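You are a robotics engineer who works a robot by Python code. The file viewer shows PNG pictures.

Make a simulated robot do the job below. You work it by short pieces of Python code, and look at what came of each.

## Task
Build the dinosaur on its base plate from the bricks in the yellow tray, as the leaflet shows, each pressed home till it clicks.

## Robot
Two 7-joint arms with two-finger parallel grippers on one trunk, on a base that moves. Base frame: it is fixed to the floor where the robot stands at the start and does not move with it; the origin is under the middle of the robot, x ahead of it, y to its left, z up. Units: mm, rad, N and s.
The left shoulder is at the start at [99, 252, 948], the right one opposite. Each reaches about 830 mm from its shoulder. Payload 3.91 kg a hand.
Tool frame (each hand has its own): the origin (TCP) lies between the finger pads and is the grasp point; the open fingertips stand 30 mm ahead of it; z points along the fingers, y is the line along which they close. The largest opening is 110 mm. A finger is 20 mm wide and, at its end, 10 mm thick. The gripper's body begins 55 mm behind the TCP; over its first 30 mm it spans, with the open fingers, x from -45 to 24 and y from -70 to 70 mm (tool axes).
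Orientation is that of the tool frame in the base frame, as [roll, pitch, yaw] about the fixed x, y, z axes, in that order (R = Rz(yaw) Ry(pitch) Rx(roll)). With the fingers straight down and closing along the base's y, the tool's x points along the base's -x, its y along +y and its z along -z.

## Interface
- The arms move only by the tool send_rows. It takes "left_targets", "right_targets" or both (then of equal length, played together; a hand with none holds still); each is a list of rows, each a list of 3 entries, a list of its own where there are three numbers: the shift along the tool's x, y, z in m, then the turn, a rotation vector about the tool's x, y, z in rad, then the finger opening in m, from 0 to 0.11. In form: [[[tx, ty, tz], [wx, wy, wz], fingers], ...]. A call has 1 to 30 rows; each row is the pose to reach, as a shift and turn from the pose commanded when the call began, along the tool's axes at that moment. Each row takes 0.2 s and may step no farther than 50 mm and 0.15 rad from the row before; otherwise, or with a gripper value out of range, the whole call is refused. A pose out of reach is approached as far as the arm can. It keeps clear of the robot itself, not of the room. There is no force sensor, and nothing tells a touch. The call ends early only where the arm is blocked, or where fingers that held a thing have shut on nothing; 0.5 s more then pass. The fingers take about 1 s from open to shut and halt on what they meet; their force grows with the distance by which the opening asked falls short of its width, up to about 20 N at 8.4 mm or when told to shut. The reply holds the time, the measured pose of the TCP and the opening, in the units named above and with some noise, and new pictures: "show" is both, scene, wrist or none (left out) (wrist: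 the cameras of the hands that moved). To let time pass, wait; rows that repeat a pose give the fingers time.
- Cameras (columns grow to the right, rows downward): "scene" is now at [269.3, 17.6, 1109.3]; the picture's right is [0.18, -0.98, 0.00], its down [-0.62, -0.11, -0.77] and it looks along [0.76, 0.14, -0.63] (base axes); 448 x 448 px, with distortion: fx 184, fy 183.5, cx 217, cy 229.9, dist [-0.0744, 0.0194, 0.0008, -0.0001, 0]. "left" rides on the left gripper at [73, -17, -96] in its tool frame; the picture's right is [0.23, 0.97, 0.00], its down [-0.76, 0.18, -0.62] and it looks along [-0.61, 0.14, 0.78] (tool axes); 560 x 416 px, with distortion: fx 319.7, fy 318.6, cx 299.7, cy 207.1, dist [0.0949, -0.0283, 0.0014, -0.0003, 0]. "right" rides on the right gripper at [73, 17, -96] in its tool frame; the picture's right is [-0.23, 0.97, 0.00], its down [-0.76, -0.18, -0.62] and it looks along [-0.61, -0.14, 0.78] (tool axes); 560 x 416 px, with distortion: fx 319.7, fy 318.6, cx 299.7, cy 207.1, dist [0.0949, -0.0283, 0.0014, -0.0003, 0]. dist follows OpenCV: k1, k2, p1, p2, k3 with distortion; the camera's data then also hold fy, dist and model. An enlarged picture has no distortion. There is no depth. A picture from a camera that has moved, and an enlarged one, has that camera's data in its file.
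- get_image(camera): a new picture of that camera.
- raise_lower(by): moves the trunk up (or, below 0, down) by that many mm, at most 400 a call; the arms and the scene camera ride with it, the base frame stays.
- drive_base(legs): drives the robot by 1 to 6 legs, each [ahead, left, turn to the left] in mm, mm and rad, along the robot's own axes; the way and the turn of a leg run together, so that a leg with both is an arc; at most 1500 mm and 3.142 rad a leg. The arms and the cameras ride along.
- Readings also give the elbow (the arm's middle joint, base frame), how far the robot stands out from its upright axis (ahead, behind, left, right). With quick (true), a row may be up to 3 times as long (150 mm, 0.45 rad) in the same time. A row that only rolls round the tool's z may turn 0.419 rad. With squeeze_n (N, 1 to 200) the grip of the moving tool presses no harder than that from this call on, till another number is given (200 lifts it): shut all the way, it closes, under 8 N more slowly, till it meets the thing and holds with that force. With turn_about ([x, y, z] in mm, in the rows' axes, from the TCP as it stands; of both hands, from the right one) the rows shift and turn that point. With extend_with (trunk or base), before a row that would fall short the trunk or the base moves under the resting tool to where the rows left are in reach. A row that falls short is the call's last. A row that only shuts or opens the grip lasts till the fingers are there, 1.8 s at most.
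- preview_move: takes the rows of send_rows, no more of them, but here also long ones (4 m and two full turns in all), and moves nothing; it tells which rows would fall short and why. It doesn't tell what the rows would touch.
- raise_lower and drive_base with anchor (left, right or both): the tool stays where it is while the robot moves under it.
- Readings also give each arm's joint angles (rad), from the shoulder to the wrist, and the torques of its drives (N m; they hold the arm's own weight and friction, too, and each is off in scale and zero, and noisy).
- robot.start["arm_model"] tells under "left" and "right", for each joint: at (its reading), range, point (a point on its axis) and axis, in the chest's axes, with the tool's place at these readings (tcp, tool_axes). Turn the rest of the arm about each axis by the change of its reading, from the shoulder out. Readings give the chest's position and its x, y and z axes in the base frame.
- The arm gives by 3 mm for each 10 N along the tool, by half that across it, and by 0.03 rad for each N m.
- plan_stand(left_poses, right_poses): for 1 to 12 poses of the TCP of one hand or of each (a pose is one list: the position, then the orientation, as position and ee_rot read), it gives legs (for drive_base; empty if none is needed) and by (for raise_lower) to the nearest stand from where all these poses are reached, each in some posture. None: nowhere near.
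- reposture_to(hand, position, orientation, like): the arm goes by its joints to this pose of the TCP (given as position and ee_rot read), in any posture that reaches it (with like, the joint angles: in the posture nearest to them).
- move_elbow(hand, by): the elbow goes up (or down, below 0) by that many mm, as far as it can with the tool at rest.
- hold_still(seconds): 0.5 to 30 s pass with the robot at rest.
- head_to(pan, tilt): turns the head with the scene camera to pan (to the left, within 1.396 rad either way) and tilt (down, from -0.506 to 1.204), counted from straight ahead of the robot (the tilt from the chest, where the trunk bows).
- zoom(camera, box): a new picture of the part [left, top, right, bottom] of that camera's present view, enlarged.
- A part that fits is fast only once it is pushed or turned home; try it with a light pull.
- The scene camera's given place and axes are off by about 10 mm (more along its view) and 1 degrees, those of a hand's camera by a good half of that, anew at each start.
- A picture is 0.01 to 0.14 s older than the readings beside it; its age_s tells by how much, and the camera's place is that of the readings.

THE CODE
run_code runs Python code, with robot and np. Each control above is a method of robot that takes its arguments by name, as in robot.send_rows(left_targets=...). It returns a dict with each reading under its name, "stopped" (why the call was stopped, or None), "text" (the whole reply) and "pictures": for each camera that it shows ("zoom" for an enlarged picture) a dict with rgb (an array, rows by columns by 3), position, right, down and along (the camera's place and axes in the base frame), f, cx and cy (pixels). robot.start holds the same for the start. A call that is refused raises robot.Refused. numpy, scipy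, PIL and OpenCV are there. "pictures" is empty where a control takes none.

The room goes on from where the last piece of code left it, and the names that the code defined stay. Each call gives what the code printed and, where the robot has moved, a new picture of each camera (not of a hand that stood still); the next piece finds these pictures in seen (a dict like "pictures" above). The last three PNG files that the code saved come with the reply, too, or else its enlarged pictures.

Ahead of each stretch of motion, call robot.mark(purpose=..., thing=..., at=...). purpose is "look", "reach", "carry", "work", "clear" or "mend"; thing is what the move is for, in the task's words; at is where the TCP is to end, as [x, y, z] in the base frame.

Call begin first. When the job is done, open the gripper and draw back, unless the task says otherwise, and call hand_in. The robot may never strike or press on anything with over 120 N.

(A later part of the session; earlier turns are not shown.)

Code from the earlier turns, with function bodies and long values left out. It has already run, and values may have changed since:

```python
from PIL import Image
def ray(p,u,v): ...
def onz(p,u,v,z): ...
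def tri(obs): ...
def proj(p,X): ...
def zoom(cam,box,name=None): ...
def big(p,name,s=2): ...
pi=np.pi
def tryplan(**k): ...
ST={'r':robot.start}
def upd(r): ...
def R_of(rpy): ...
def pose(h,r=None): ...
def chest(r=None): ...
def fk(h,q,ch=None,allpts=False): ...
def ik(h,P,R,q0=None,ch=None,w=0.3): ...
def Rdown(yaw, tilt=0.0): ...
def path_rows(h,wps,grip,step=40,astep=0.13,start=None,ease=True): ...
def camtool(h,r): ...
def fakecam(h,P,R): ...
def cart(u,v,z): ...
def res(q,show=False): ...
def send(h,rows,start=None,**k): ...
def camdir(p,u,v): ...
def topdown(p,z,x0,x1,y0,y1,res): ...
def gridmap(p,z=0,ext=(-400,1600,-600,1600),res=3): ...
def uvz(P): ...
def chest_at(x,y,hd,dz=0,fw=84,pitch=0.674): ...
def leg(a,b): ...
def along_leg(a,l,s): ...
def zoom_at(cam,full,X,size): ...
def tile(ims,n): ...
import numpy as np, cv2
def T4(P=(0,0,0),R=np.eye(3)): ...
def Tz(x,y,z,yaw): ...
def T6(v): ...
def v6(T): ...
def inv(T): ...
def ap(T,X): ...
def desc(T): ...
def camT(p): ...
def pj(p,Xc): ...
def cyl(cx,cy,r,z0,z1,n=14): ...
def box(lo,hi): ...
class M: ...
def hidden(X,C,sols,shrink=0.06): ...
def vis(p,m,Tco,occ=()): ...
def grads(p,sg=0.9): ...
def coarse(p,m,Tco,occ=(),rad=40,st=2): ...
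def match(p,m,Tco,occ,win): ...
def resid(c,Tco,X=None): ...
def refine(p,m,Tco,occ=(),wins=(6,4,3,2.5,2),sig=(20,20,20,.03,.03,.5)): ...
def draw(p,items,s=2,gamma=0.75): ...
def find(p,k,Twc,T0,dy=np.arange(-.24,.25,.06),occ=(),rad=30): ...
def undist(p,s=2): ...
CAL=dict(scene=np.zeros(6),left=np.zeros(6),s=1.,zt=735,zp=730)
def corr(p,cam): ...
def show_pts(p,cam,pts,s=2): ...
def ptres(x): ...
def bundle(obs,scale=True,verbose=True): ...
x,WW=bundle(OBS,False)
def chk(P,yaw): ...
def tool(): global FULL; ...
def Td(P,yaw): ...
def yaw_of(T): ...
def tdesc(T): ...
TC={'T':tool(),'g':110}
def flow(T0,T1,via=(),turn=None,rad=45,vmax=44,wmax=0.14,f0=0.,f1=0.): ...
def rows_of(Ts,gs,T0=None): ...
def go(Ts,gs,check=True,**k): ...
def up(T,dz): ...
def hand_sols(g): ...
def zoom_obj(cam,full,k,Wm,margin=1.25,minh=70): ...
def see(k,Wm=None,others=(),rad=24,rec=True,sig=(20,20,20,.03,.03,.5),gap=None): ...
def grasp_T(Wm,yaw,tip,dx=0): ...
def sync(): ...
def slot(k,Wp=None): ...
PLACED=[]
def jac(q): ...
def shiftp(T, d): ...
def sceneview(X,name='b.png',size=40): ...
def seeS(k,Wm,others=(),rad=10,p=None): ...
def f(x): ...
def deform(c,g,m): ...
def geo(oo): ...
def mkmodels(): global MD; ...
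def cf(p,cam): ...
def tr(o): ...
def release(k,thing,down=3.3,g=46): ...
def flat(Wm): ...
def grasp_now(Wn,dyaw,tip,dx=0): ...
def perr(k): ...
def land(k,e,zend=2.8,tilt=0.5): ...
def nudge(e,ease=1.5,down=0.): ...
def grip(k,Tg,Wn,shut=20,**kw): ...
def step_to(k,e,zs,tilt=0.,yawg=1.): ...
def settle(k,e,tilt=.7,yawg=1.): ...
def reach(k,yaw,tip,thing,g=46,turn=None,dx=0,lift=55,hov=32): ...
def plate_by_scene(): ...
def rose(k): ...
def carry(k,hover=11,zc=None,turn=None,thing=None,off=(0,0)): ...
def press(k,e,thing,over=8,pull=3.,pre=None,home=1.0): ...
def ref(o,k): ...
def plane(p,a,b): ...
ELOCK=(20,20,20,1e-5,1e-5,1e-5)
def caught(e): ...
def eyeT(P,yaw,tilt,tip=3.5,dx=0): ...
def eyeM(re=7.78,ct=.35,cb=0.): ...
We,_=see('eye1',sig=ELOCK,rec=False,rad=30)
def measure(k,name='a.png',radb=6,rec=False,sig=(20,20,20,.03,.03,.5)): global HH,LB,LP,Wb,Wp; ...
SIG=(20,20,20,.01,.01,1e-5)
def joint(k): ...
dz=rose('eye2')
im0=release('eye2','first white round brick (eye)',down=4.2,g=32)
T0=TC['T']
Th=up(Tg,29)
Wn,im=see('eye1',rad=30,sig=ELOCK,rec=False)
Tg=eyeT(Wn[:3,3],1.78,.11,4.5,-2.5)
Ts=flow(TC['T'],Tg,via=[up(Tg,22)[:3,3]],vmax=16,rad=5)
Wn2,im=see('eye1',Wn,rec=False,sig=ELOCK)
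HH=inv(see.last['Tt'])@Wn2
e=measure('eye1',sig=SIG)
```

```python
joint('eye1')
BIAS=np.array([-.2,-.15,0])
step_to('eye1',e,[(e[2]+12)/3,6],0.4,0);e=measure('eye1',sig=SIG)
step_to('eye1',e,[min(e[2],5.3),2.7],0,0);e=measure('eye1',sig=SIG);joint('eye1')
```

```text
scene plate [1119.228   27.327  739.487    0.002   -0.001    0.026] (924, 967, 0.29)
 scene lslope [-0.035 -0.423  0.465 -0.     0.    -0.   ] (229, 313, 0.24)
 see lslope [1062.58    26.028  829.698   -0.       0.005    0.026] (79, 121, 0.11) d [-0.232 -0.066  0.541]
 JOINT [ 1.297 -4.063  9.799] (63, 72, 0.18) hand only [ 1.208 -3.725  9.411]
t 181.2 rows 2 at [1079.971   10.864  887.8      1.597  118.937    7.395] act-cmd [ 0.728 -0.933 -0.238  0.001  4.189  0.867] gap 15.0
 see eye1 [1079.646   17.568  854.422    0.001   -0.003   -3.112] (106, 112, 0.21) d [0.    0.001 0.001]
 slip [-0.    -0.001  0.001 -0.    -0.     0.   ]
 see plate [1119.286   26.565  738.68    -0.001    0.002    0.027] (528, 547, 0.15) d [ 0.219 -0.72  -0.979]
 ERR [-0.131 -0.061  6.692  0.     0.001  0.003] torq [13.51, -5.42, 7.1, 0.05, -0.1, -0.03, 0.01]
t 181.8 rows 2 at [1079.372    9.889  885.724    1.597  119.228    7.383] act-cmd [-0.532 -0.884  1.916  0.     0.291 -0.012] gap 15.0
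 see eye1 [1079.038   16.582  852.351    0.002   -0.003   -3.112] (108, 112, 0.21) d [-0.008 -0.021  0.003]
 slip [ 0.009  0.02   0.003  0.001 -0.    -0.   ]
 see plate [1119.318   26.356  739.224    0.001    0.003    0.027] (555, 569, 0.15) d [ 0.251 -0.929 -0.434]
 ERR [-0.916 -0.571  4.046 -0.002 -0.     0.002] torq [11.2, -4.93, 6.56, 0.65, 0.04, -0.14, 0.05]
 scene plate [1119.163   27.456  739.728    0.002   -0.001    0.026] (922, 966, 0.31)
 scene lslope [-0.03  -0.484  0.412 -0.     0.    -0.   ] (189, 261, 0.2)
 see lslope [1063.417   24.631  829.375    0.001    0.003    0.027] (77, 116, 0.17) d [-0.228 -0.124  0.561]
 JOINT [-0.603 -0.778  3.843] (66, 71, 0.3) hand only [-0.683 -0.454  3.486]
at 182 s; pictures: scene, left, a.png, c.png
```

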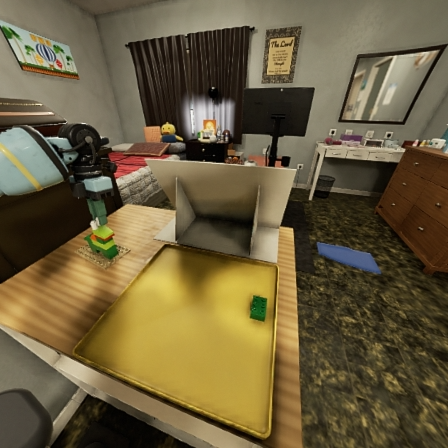

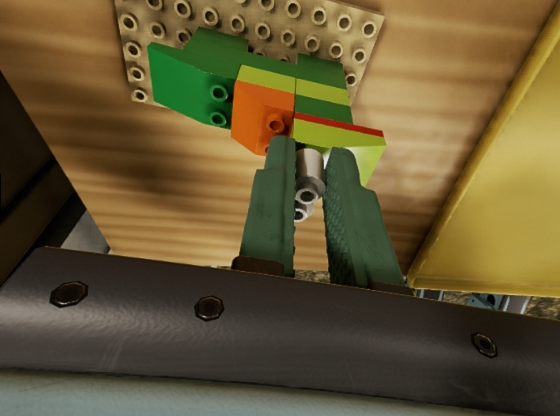

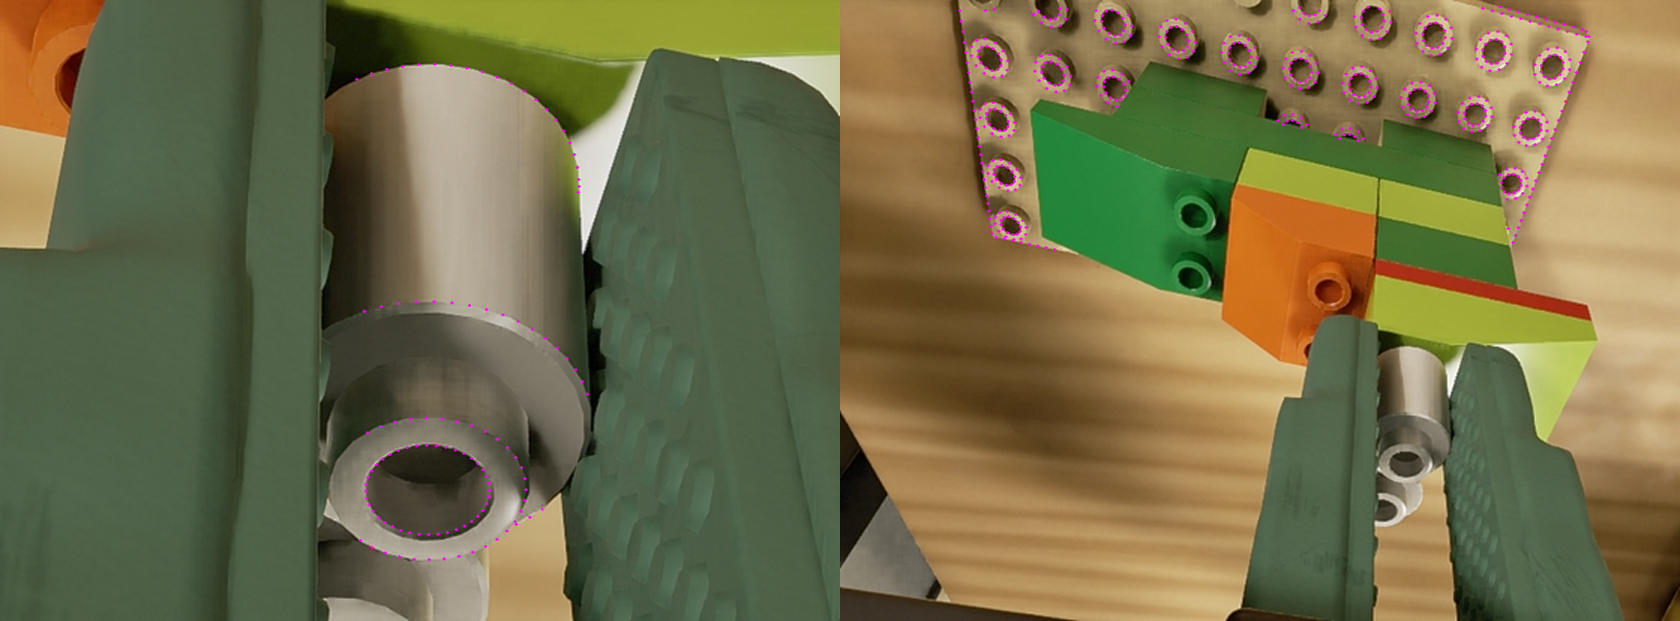

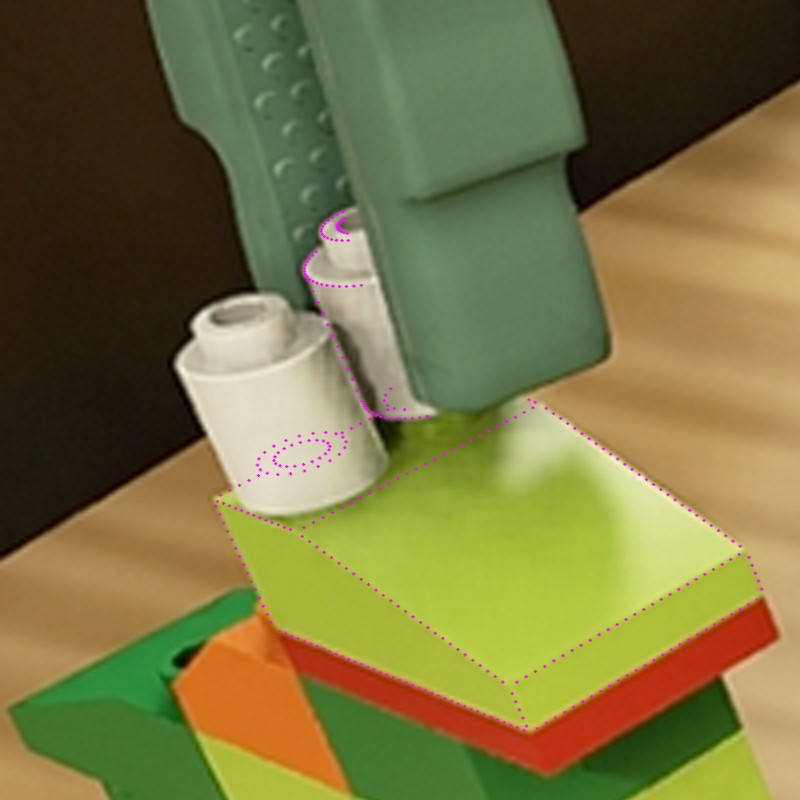

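```python
BIAS=np.array([-.25,.1,0])
for i in range(3):
    T=TC['T'];d=(BIAS-e[:3])*[1,1,0];n=np.linalg.norm(d);d=d*(n+.25)/n
    go([shiftp(T,d*.65+[0,0,.8]),shiftp(T,d)],TC['g']);e=measure('eye1',sig=SIG)
    ok=e[2]<3.65 and np.hypot(*(e[:2]-BIAS[:2]))<.45
    if ok: break
if ok: e,dz=press('eye1',e,'second white round brick (eye)',over=6.5,pull=2.8,home=.5)
p=sceneview(slot('eye2')[:3,3],'c.png',40)
```

```text
t 182.4 rows 2 at [1079.54     9.878  885.694    1.597  120.056    7.37 ] act-cmd [-1.184 -1.765  1.886 -0.001  1.119 -0.025] gap 15.0
 see eye1 [1079.208   16.595  852.337    0.001   -0.004   -3.113] (107, 112, 0.2) d [-0.002 -0.004  0.01 ]
 slip [ 0.002  0.004  0.009 -0.    -0.     0.   ]
 see plate [1119.411   26.344  739.19     0.002    0.004    0.027] (554, 567, 0.15) d [ 0.344 -0.941 -0.468]
 ERR [-0.927 -0.482  4.039 -0.002 -0.001  0.002] torq [12.4, -3.69, 6.85, -0.3, -0.14, 0.11, -0.02]
t 183.1 rows 2 at [1081.016   12.058  885.507    1.597  118.892    7.955] act-cmd [-0.556 -0.352  1.699  0.    -0.044  0.56 ] gap 15.0
 see eye1 [1080.635   18.747  852.122    0.002   -0.005   -3.112] (107, 112, 0.18) d [-0.026  0.011 -0.02 ]
 slip [ 0.025 -0.011 -0.02   0.    -0.001 -0.   ]
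 see plate [1120.383   27.463  740.029    0.       0.003    0.025] (530, 548, 0.14) d [1.316 0.178 0.37 ]
 ERR [-0.312  0.288  3.015 -0.002  0.002  0.005] torq [12.64, -3.82, 6.8, -0.25, -0.19, 0.04, 0.02]
t 183.9 rows 4 at [1080.511   11.702  882.191    1.597  116.835    5.523] act-cmd [-1.061 -0.708  7.583 -0.001 -2.102 -1.871] gap 15.0
 see eye1 [1080.199   18.353  848.774    0.004   -0.004   -3.113] (107, 112, 0.21) d [-0.016  0.031 -0.017]
 slip [ 0.015 -0.031 -0.017 -0.    -0.001  0.   ]
 see plate [1120.082   27.031  739.982   -0.       0.003    0.023] (550, 568, 0.15) d [ 1.015 -0.255  0.323]
 ERR [-0.436  0.238 -0.293 -0.004  0.     0.006] torq [7.87, -4.68, 3.99, 0.34, 0.3, -0.21, 0.01]
t 184.9 rows 3 at [1081.031   12.664  884.613    1.597  117.611    8.497] act-cmd [-0.541  0.253  0.705 -0.001 -1.326  1.103] gap 15.0
 see eye1 [1080.602   19.35   851.191    0.003   -0.007   -3.113] (107, 112, 0.2) d [-0.017  0.009 -0.012]
 slip [ 0.017 -0.01  -0.012  0.    -0.    -0.   ]
 see plate [1120.132   27.928  742.175   -0.003    0.005    0.023] (538, 565, 0.16) d [1.065 0.643 2.516]
 ERR [-0.285  0.007 -0.166  0.     0.001  0.006] torq [13.97, -5.08, 7.48, -0.24, -0.06, 0.12, 0.03]
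 scene plate [1119.617   27.963  742.294    0.001    0.001    0.023] (901, 959, 0.32)
plate rose 2.7437615259814265
at 185 s; pictures: scene, a.png, c.png
```

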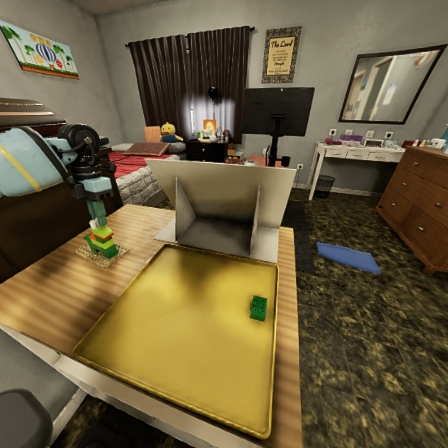

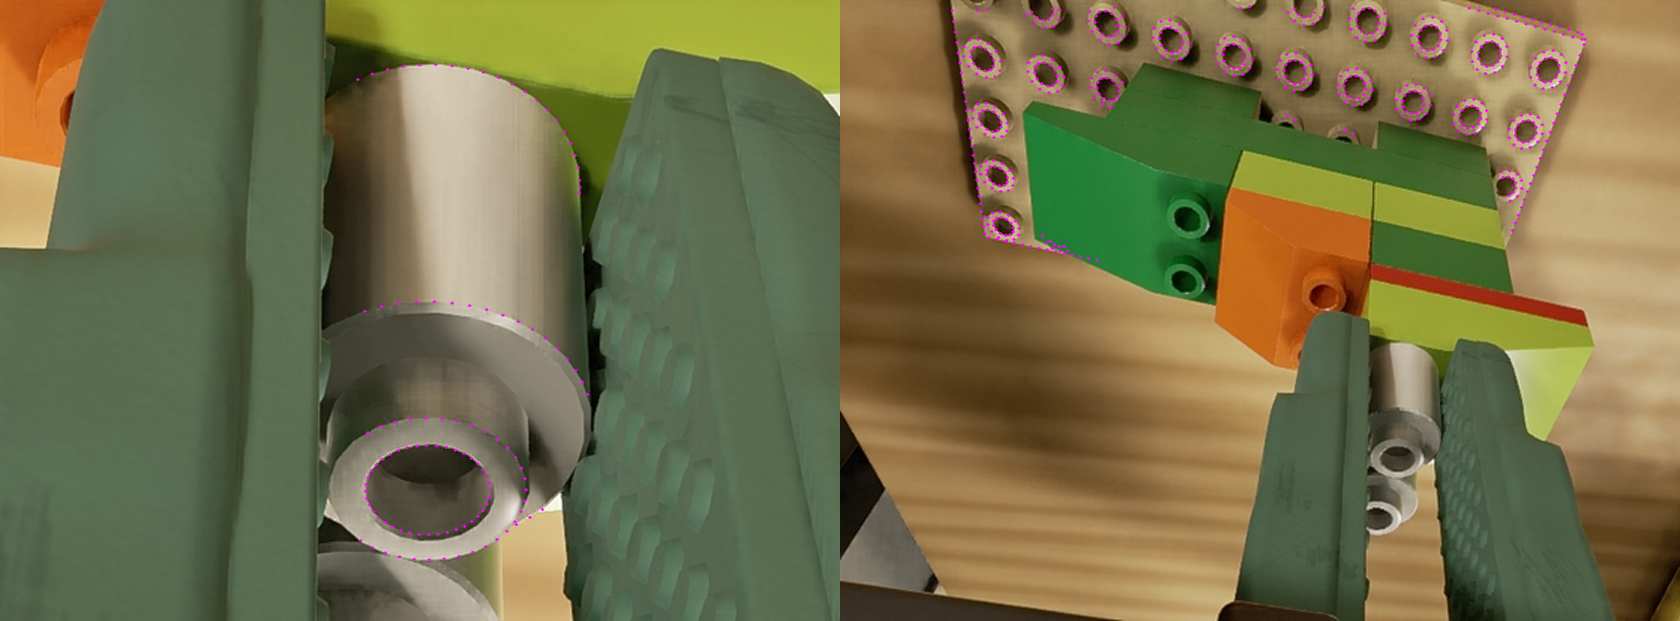

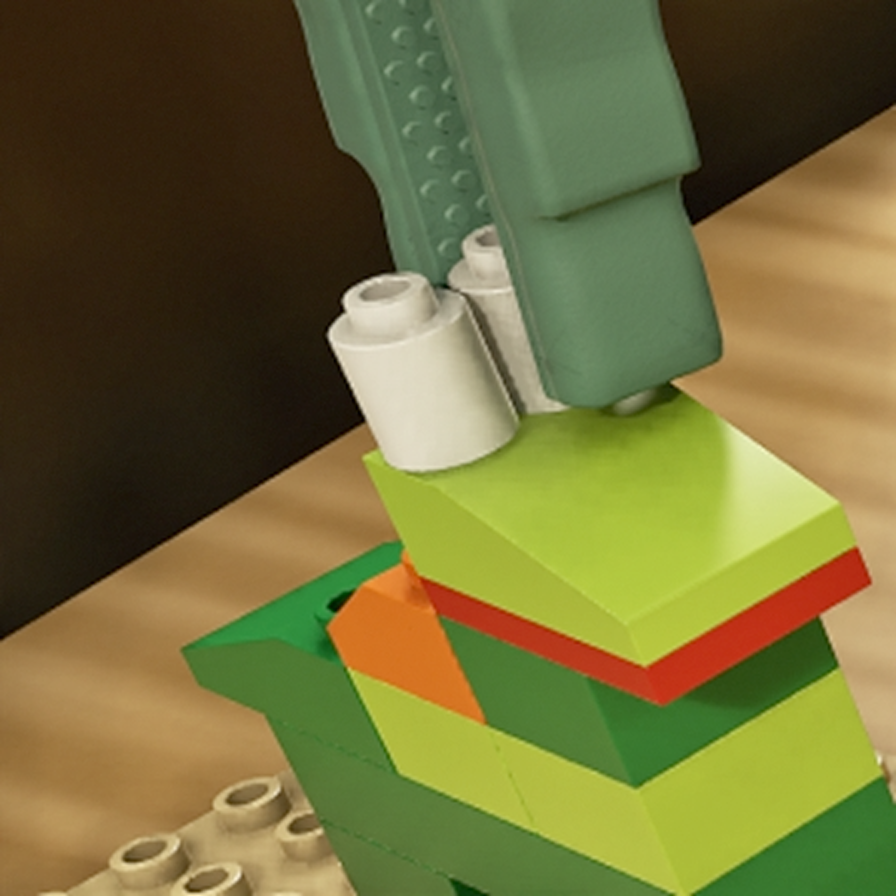

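```python
im0=release('eye1','second white round brick (eye)',down=3.8,g=36)
SIDE=zoom('left',[110,0,420,230])
sync();T0=TC['T'];Te=T4([990,50,985],T0[:3,:3])
robot.mark(purpose='clear',thing='finished dinosaur',at=Te[:3,3].tolist())
Ts=flow(T0,Te,via=[T0[:3,3]+[0,0,65]])
r=go(Ts,np.linspace(36,110,len(Ts)+1)[1:])
plate_by_scene()
p=sceneview(ap(WW['plate'],[-5,0,55]),None,72);p2=sceneview(slot('lslope')[:3,3]+[10,0,10],None,36)
Image.fromarray(np.hstack([draw(p,[],2),draw(p2,[],2)])).save('a.png');Image.fromarray(draw(SIDE,[],2)).save('b.png')
Ti=inv(corr(p,'scene'))
for k in PLACED:
    occ=[(MD[o].sol,Ti@slot(o)) for o in PLACED if o!=k]
    T,c=refine(p,MD[k],Ti@slot(k),occ,wins=(3,2,1.5),sig=(1e-4,1e-4,5,1e-5,1e-5,1e-5));print(k,(inv(Ti@slot(k))@T)[2,3].round(2),c and c['q'])
zoom('scene',[0,280,168,448],'c.png')
```

```text
t 185.6 rows 2 at [1080.814   11.527  881.254    1.596  118.139    8.292] act-cmd [-0.758 -0.884  1.146 -0.002 -0.798  0.897] gap 36.0
 see plate [1120.182   26.999  739.535   -0.       0.003    0.021] (552, 568, 0.15) d [ 1.115 -0.286 -0.124]
 see eye1 [1080.508   18.004  848.817   -0.      -0.004    3.049] (177, 185, 0.22) d [-0.163 -0.209  0.215]
 SEAT [ 0.168  0.206  0.214 -0.001 -0.002 -0.113]
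Traceback (most recent call last):
  File "code86", line 7, in <module>
    r=go(Ts,np.linspace(36,110,len(Ts)+1)[1:])
  File "code23", line 44, in go
    if 'every row is in reach' not in t: raise RuntimeError(t)
                                         ^^^^^^^^^^^^^^^^^^^^^
RuntimeError: left hand would fall short: row 5, 6 (row 5: joint 1, 6 at its end (1 is at the shoulder); short by 28.0 mm and 0.0 rad; another posture of the arm reaches the last pose; with extend_with the robot looks for a place from which the rows are in reach)
at 186 s; pictures: scene, left, 1189_zoom.png, 1191_zoom.png, 1192_zoom.png
```

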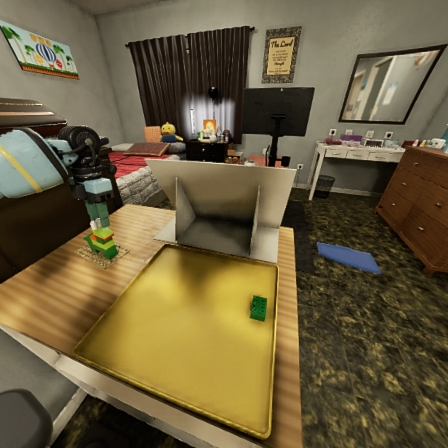

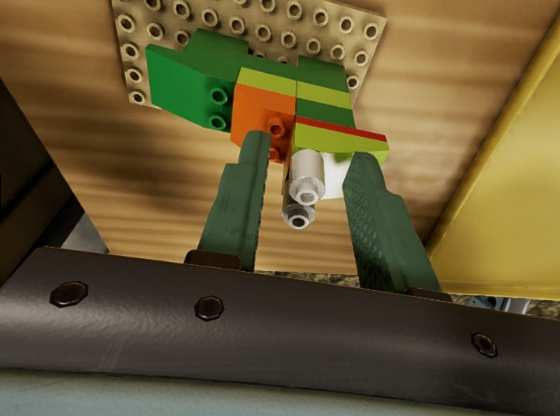

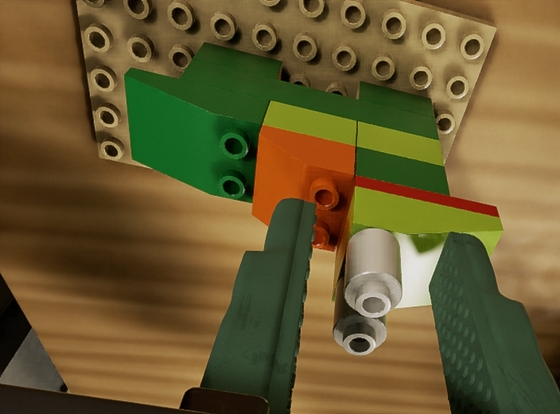

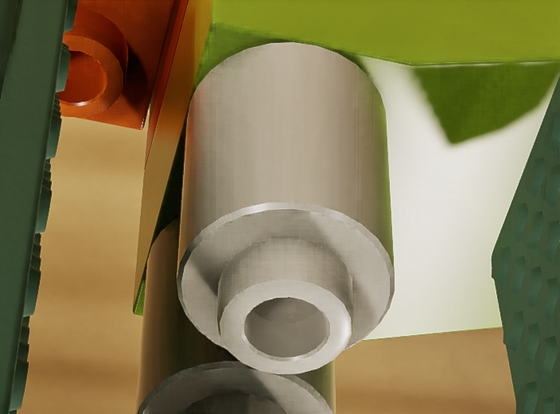

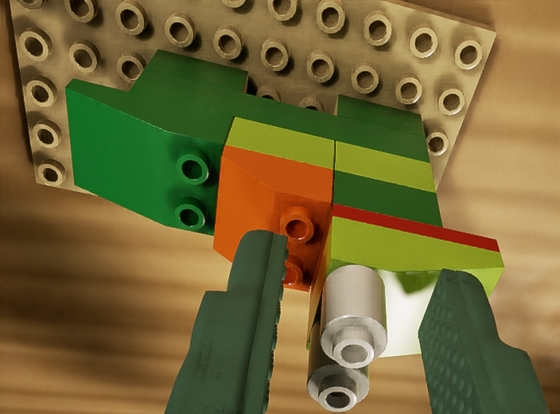

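```python
sync();T0=TC['T'];Te=Td([850,10,935],1.6)
robot.mark(purpose='clear',thing='finished dinosaur',at=Te[:3,3].tolist())
Ts=flow(T0,Te,via=[T0[:3,3]+[0,0,55]],f0=40)
r=go(Ts,np.interp(np.arange(len(Ts)),[1,len(Ts)-2],[36,110]))
plate_by_scene()
p=sceneview(ap(WW['plate'],[-5,0,55]),None,72);p2=sceneview(slot('lslope')[:3,3]+[10,0,10],None,36)
Image.fromarray(np.hstack([draw(p,[],2),draw(p2,[],2)])).save('a.png')
Ti=inv(corr(p,'scene'))
for k in PLACED:
    occ=[(MD[o].sol,Ti@slot(o)) for o in PLACED if o!=k]
    T,c=refine(p,MD[k],Ti@slot(k),occ,wins=(3,2,1.5),sig=(1e-4,1e-4,5,1e-5,1e-5,1e-5));print(k,(inv(Ti@slot(k))@T)[2,3].round(2),c and c['q'])
zoom('scene',[0,280,168,448],'c.png');
```

```text
t 187.8 rows 9 at [848.367  10.74  935.502   1.595   2.759   0.088] act-cmd [-1.633  0.74   0.502 -0.005  2.759  0.088] gap 109.4
 scene plate [1119.932   27.687  739.566    0.003   -0.001    0.022] (920, 962, 0.29)
gA 0.84 (60, 62, 0.13)
gB 0.9 (89, 94, 0.19)
long 1.02 (124, 147, 0.42)
limeA -0.0 (15, 15, 0.83)
limeB -0.0 (22, 45, 0.52)
gslope 0.79 (116, 139, 0.46)
orange 1.21 (61, 67, 0.43)
gC -0.0 (10, 36, 0.66)
red 0.53 (38, 77, 0.35)
lslope 1.82 (128, 205, 0.43)
eye2 0.35 (88, 185, 0.54)
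eye1 0.37 (104, 166, 0.48)
at 188 s; pictures: scene, left, a.png, c.png
```

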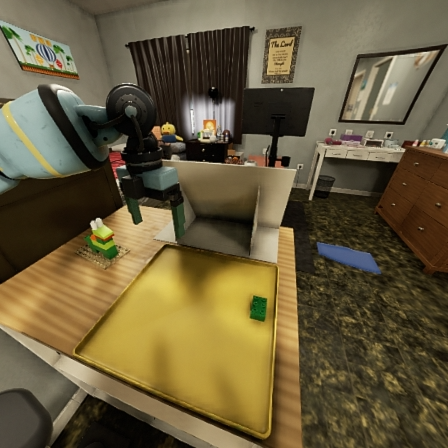

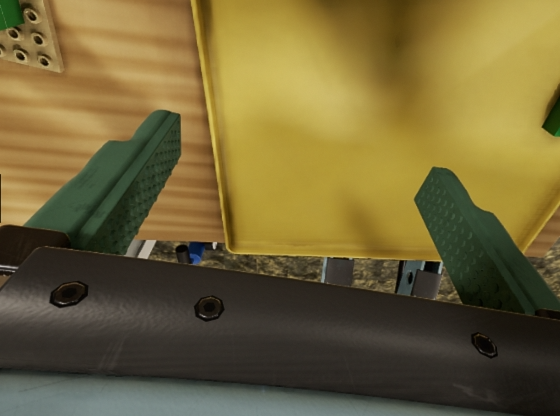

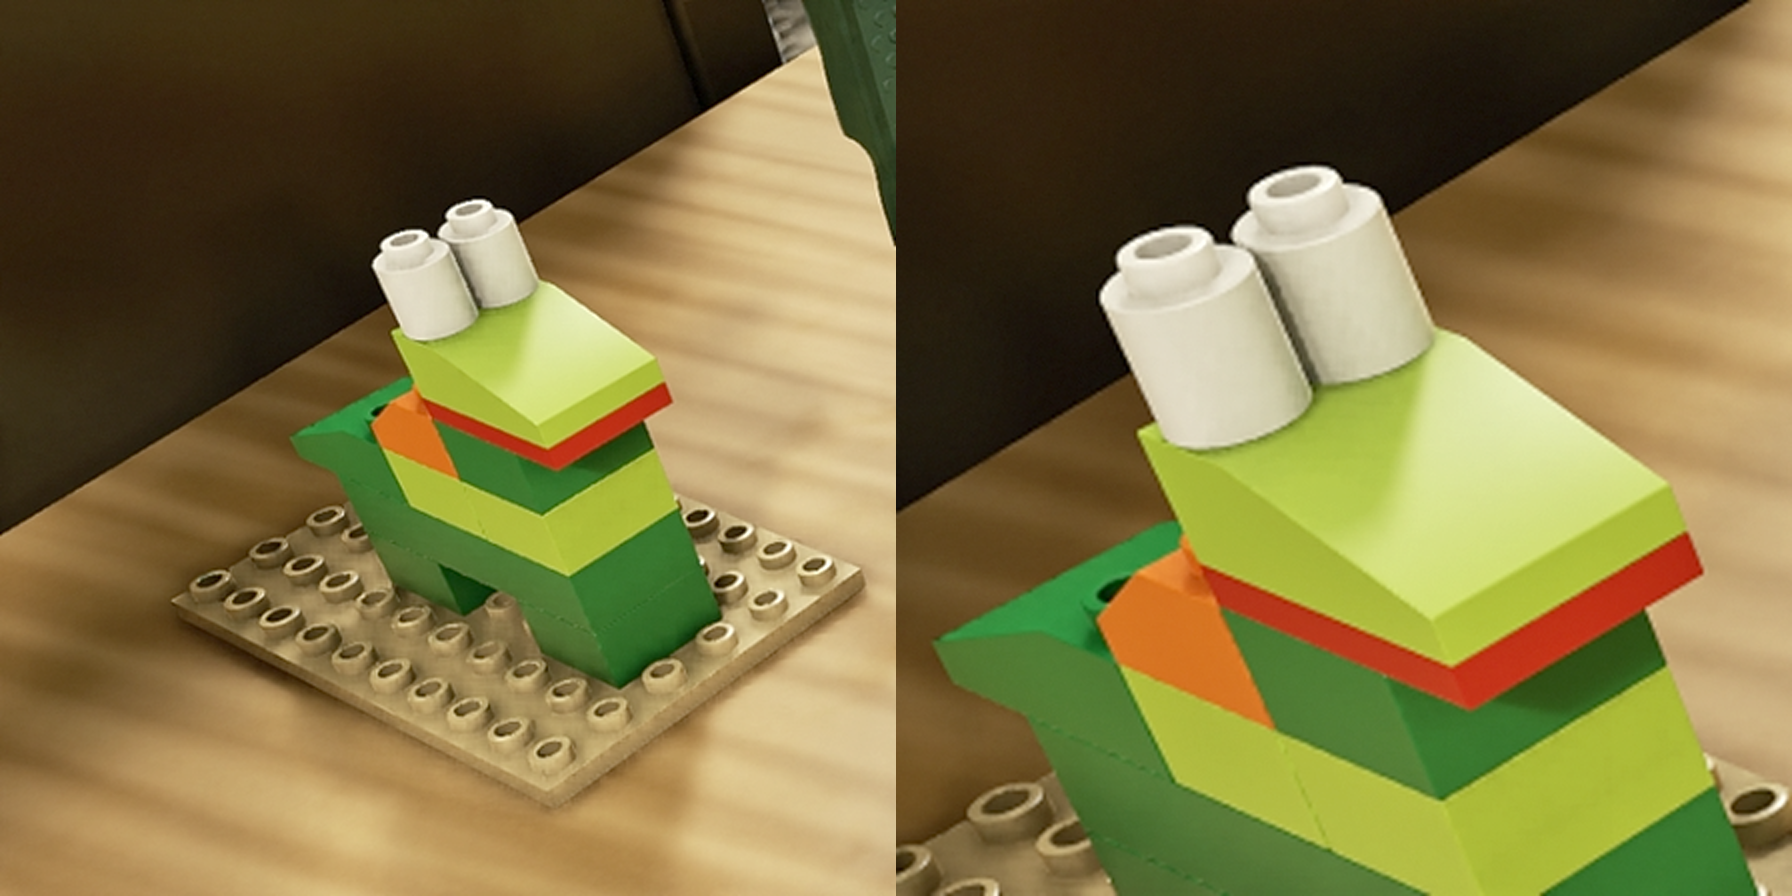

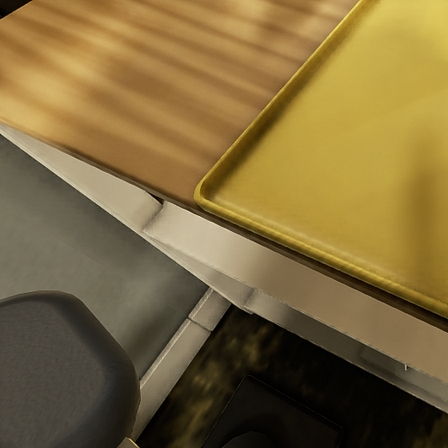

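```python
a=seeS('plate',WW['plate'],[(o,slot(o)) for o in PLACED],6,p=p);Tpl=a['T'];items=[]
for k in PLACED:
    occ=[([(N,D-.5) for N,D in MD[o].sol],slot(o,Tpl)) for o in PLACED if o!=k]
    T,c=refine(p,MD[k],slot(k,Tpl),occ,wins=(3,2,1.5),sig=(.3,.3,5,1e-5,1e-5,1e-5));print(k,(inv(slot(k,Tpl))@T)[:3,3].round(2),c and c['q']);items.append((MD[k],slot(k,Tpl),occ))
Image.fromarray(draw(p,items,3)[250:1250,250:1250]).save('a.png')
```

```text
scene plate [1120.989   27.34   739.19     0.002   -0.002    0.022] (923, 968, 0.3)
gA [ 0.   -0.06  0.29] (85, 91, 0.16)
gB [-0.11 -0.    0.48] (119, 149, 0.23)
long [-0.09  0.23  0.46] (148, 176, 0.23)
limeA [-0.04 -0.22  0.43] (46, 56, 0.07)
limeB [-0.23 -0.18  0.62] (111, 124, 0.31)
gslope [0.13 0.38 0.43] (135, 156, 0.14)
orange [0.25 0.22 0.88] (68, 83, 0.26)
gC [ 0.07 -0.54  0.42] (86, 89, 0.18)
red [-0.1  -0.49  0.62] (103, 107, 0.24)
lslope [-1.53  0.09  1.56] (188, 218, 0.17)
eye2 [0.24 0.58 0.48] (170, 185, 0.28)
eye1 [1.63 0.09 1.11] (161, 170, 0.38)
at 188 s; pictures: a.png
```

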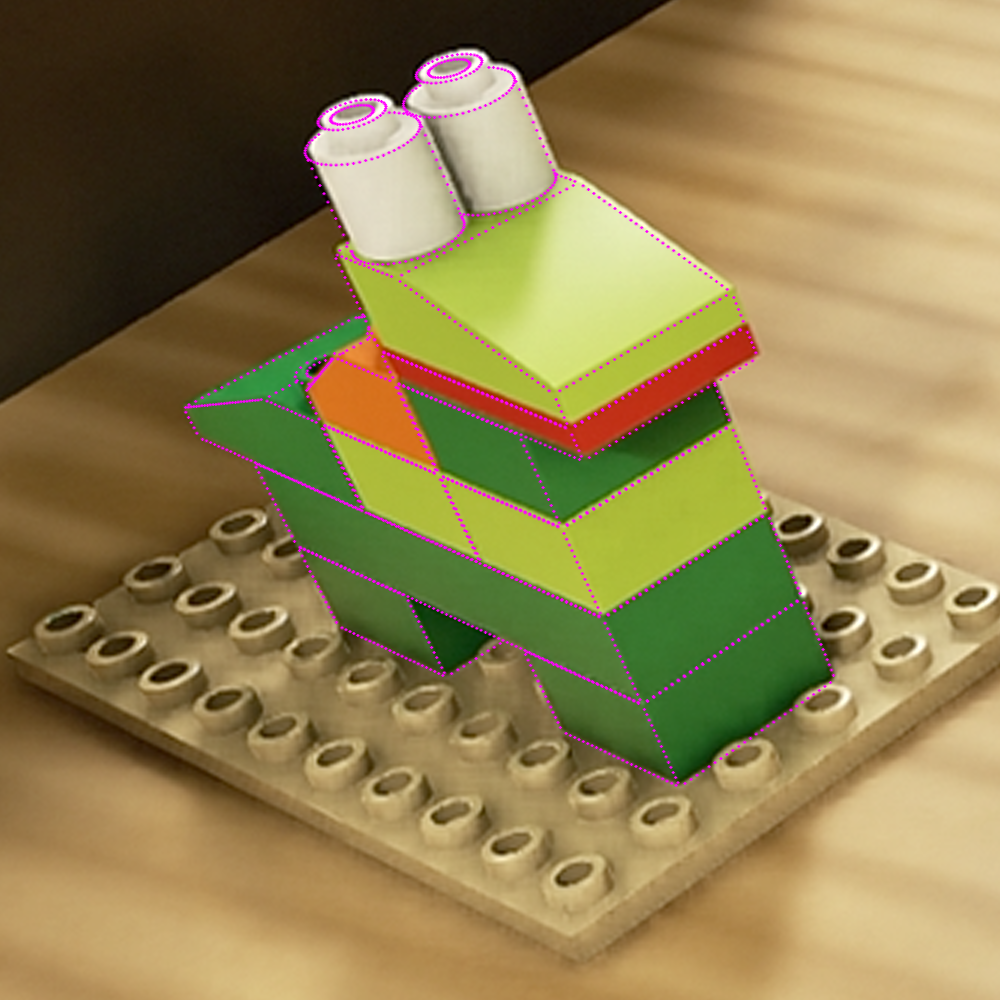

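Request:
hand_in()

```text
Handed in.
```

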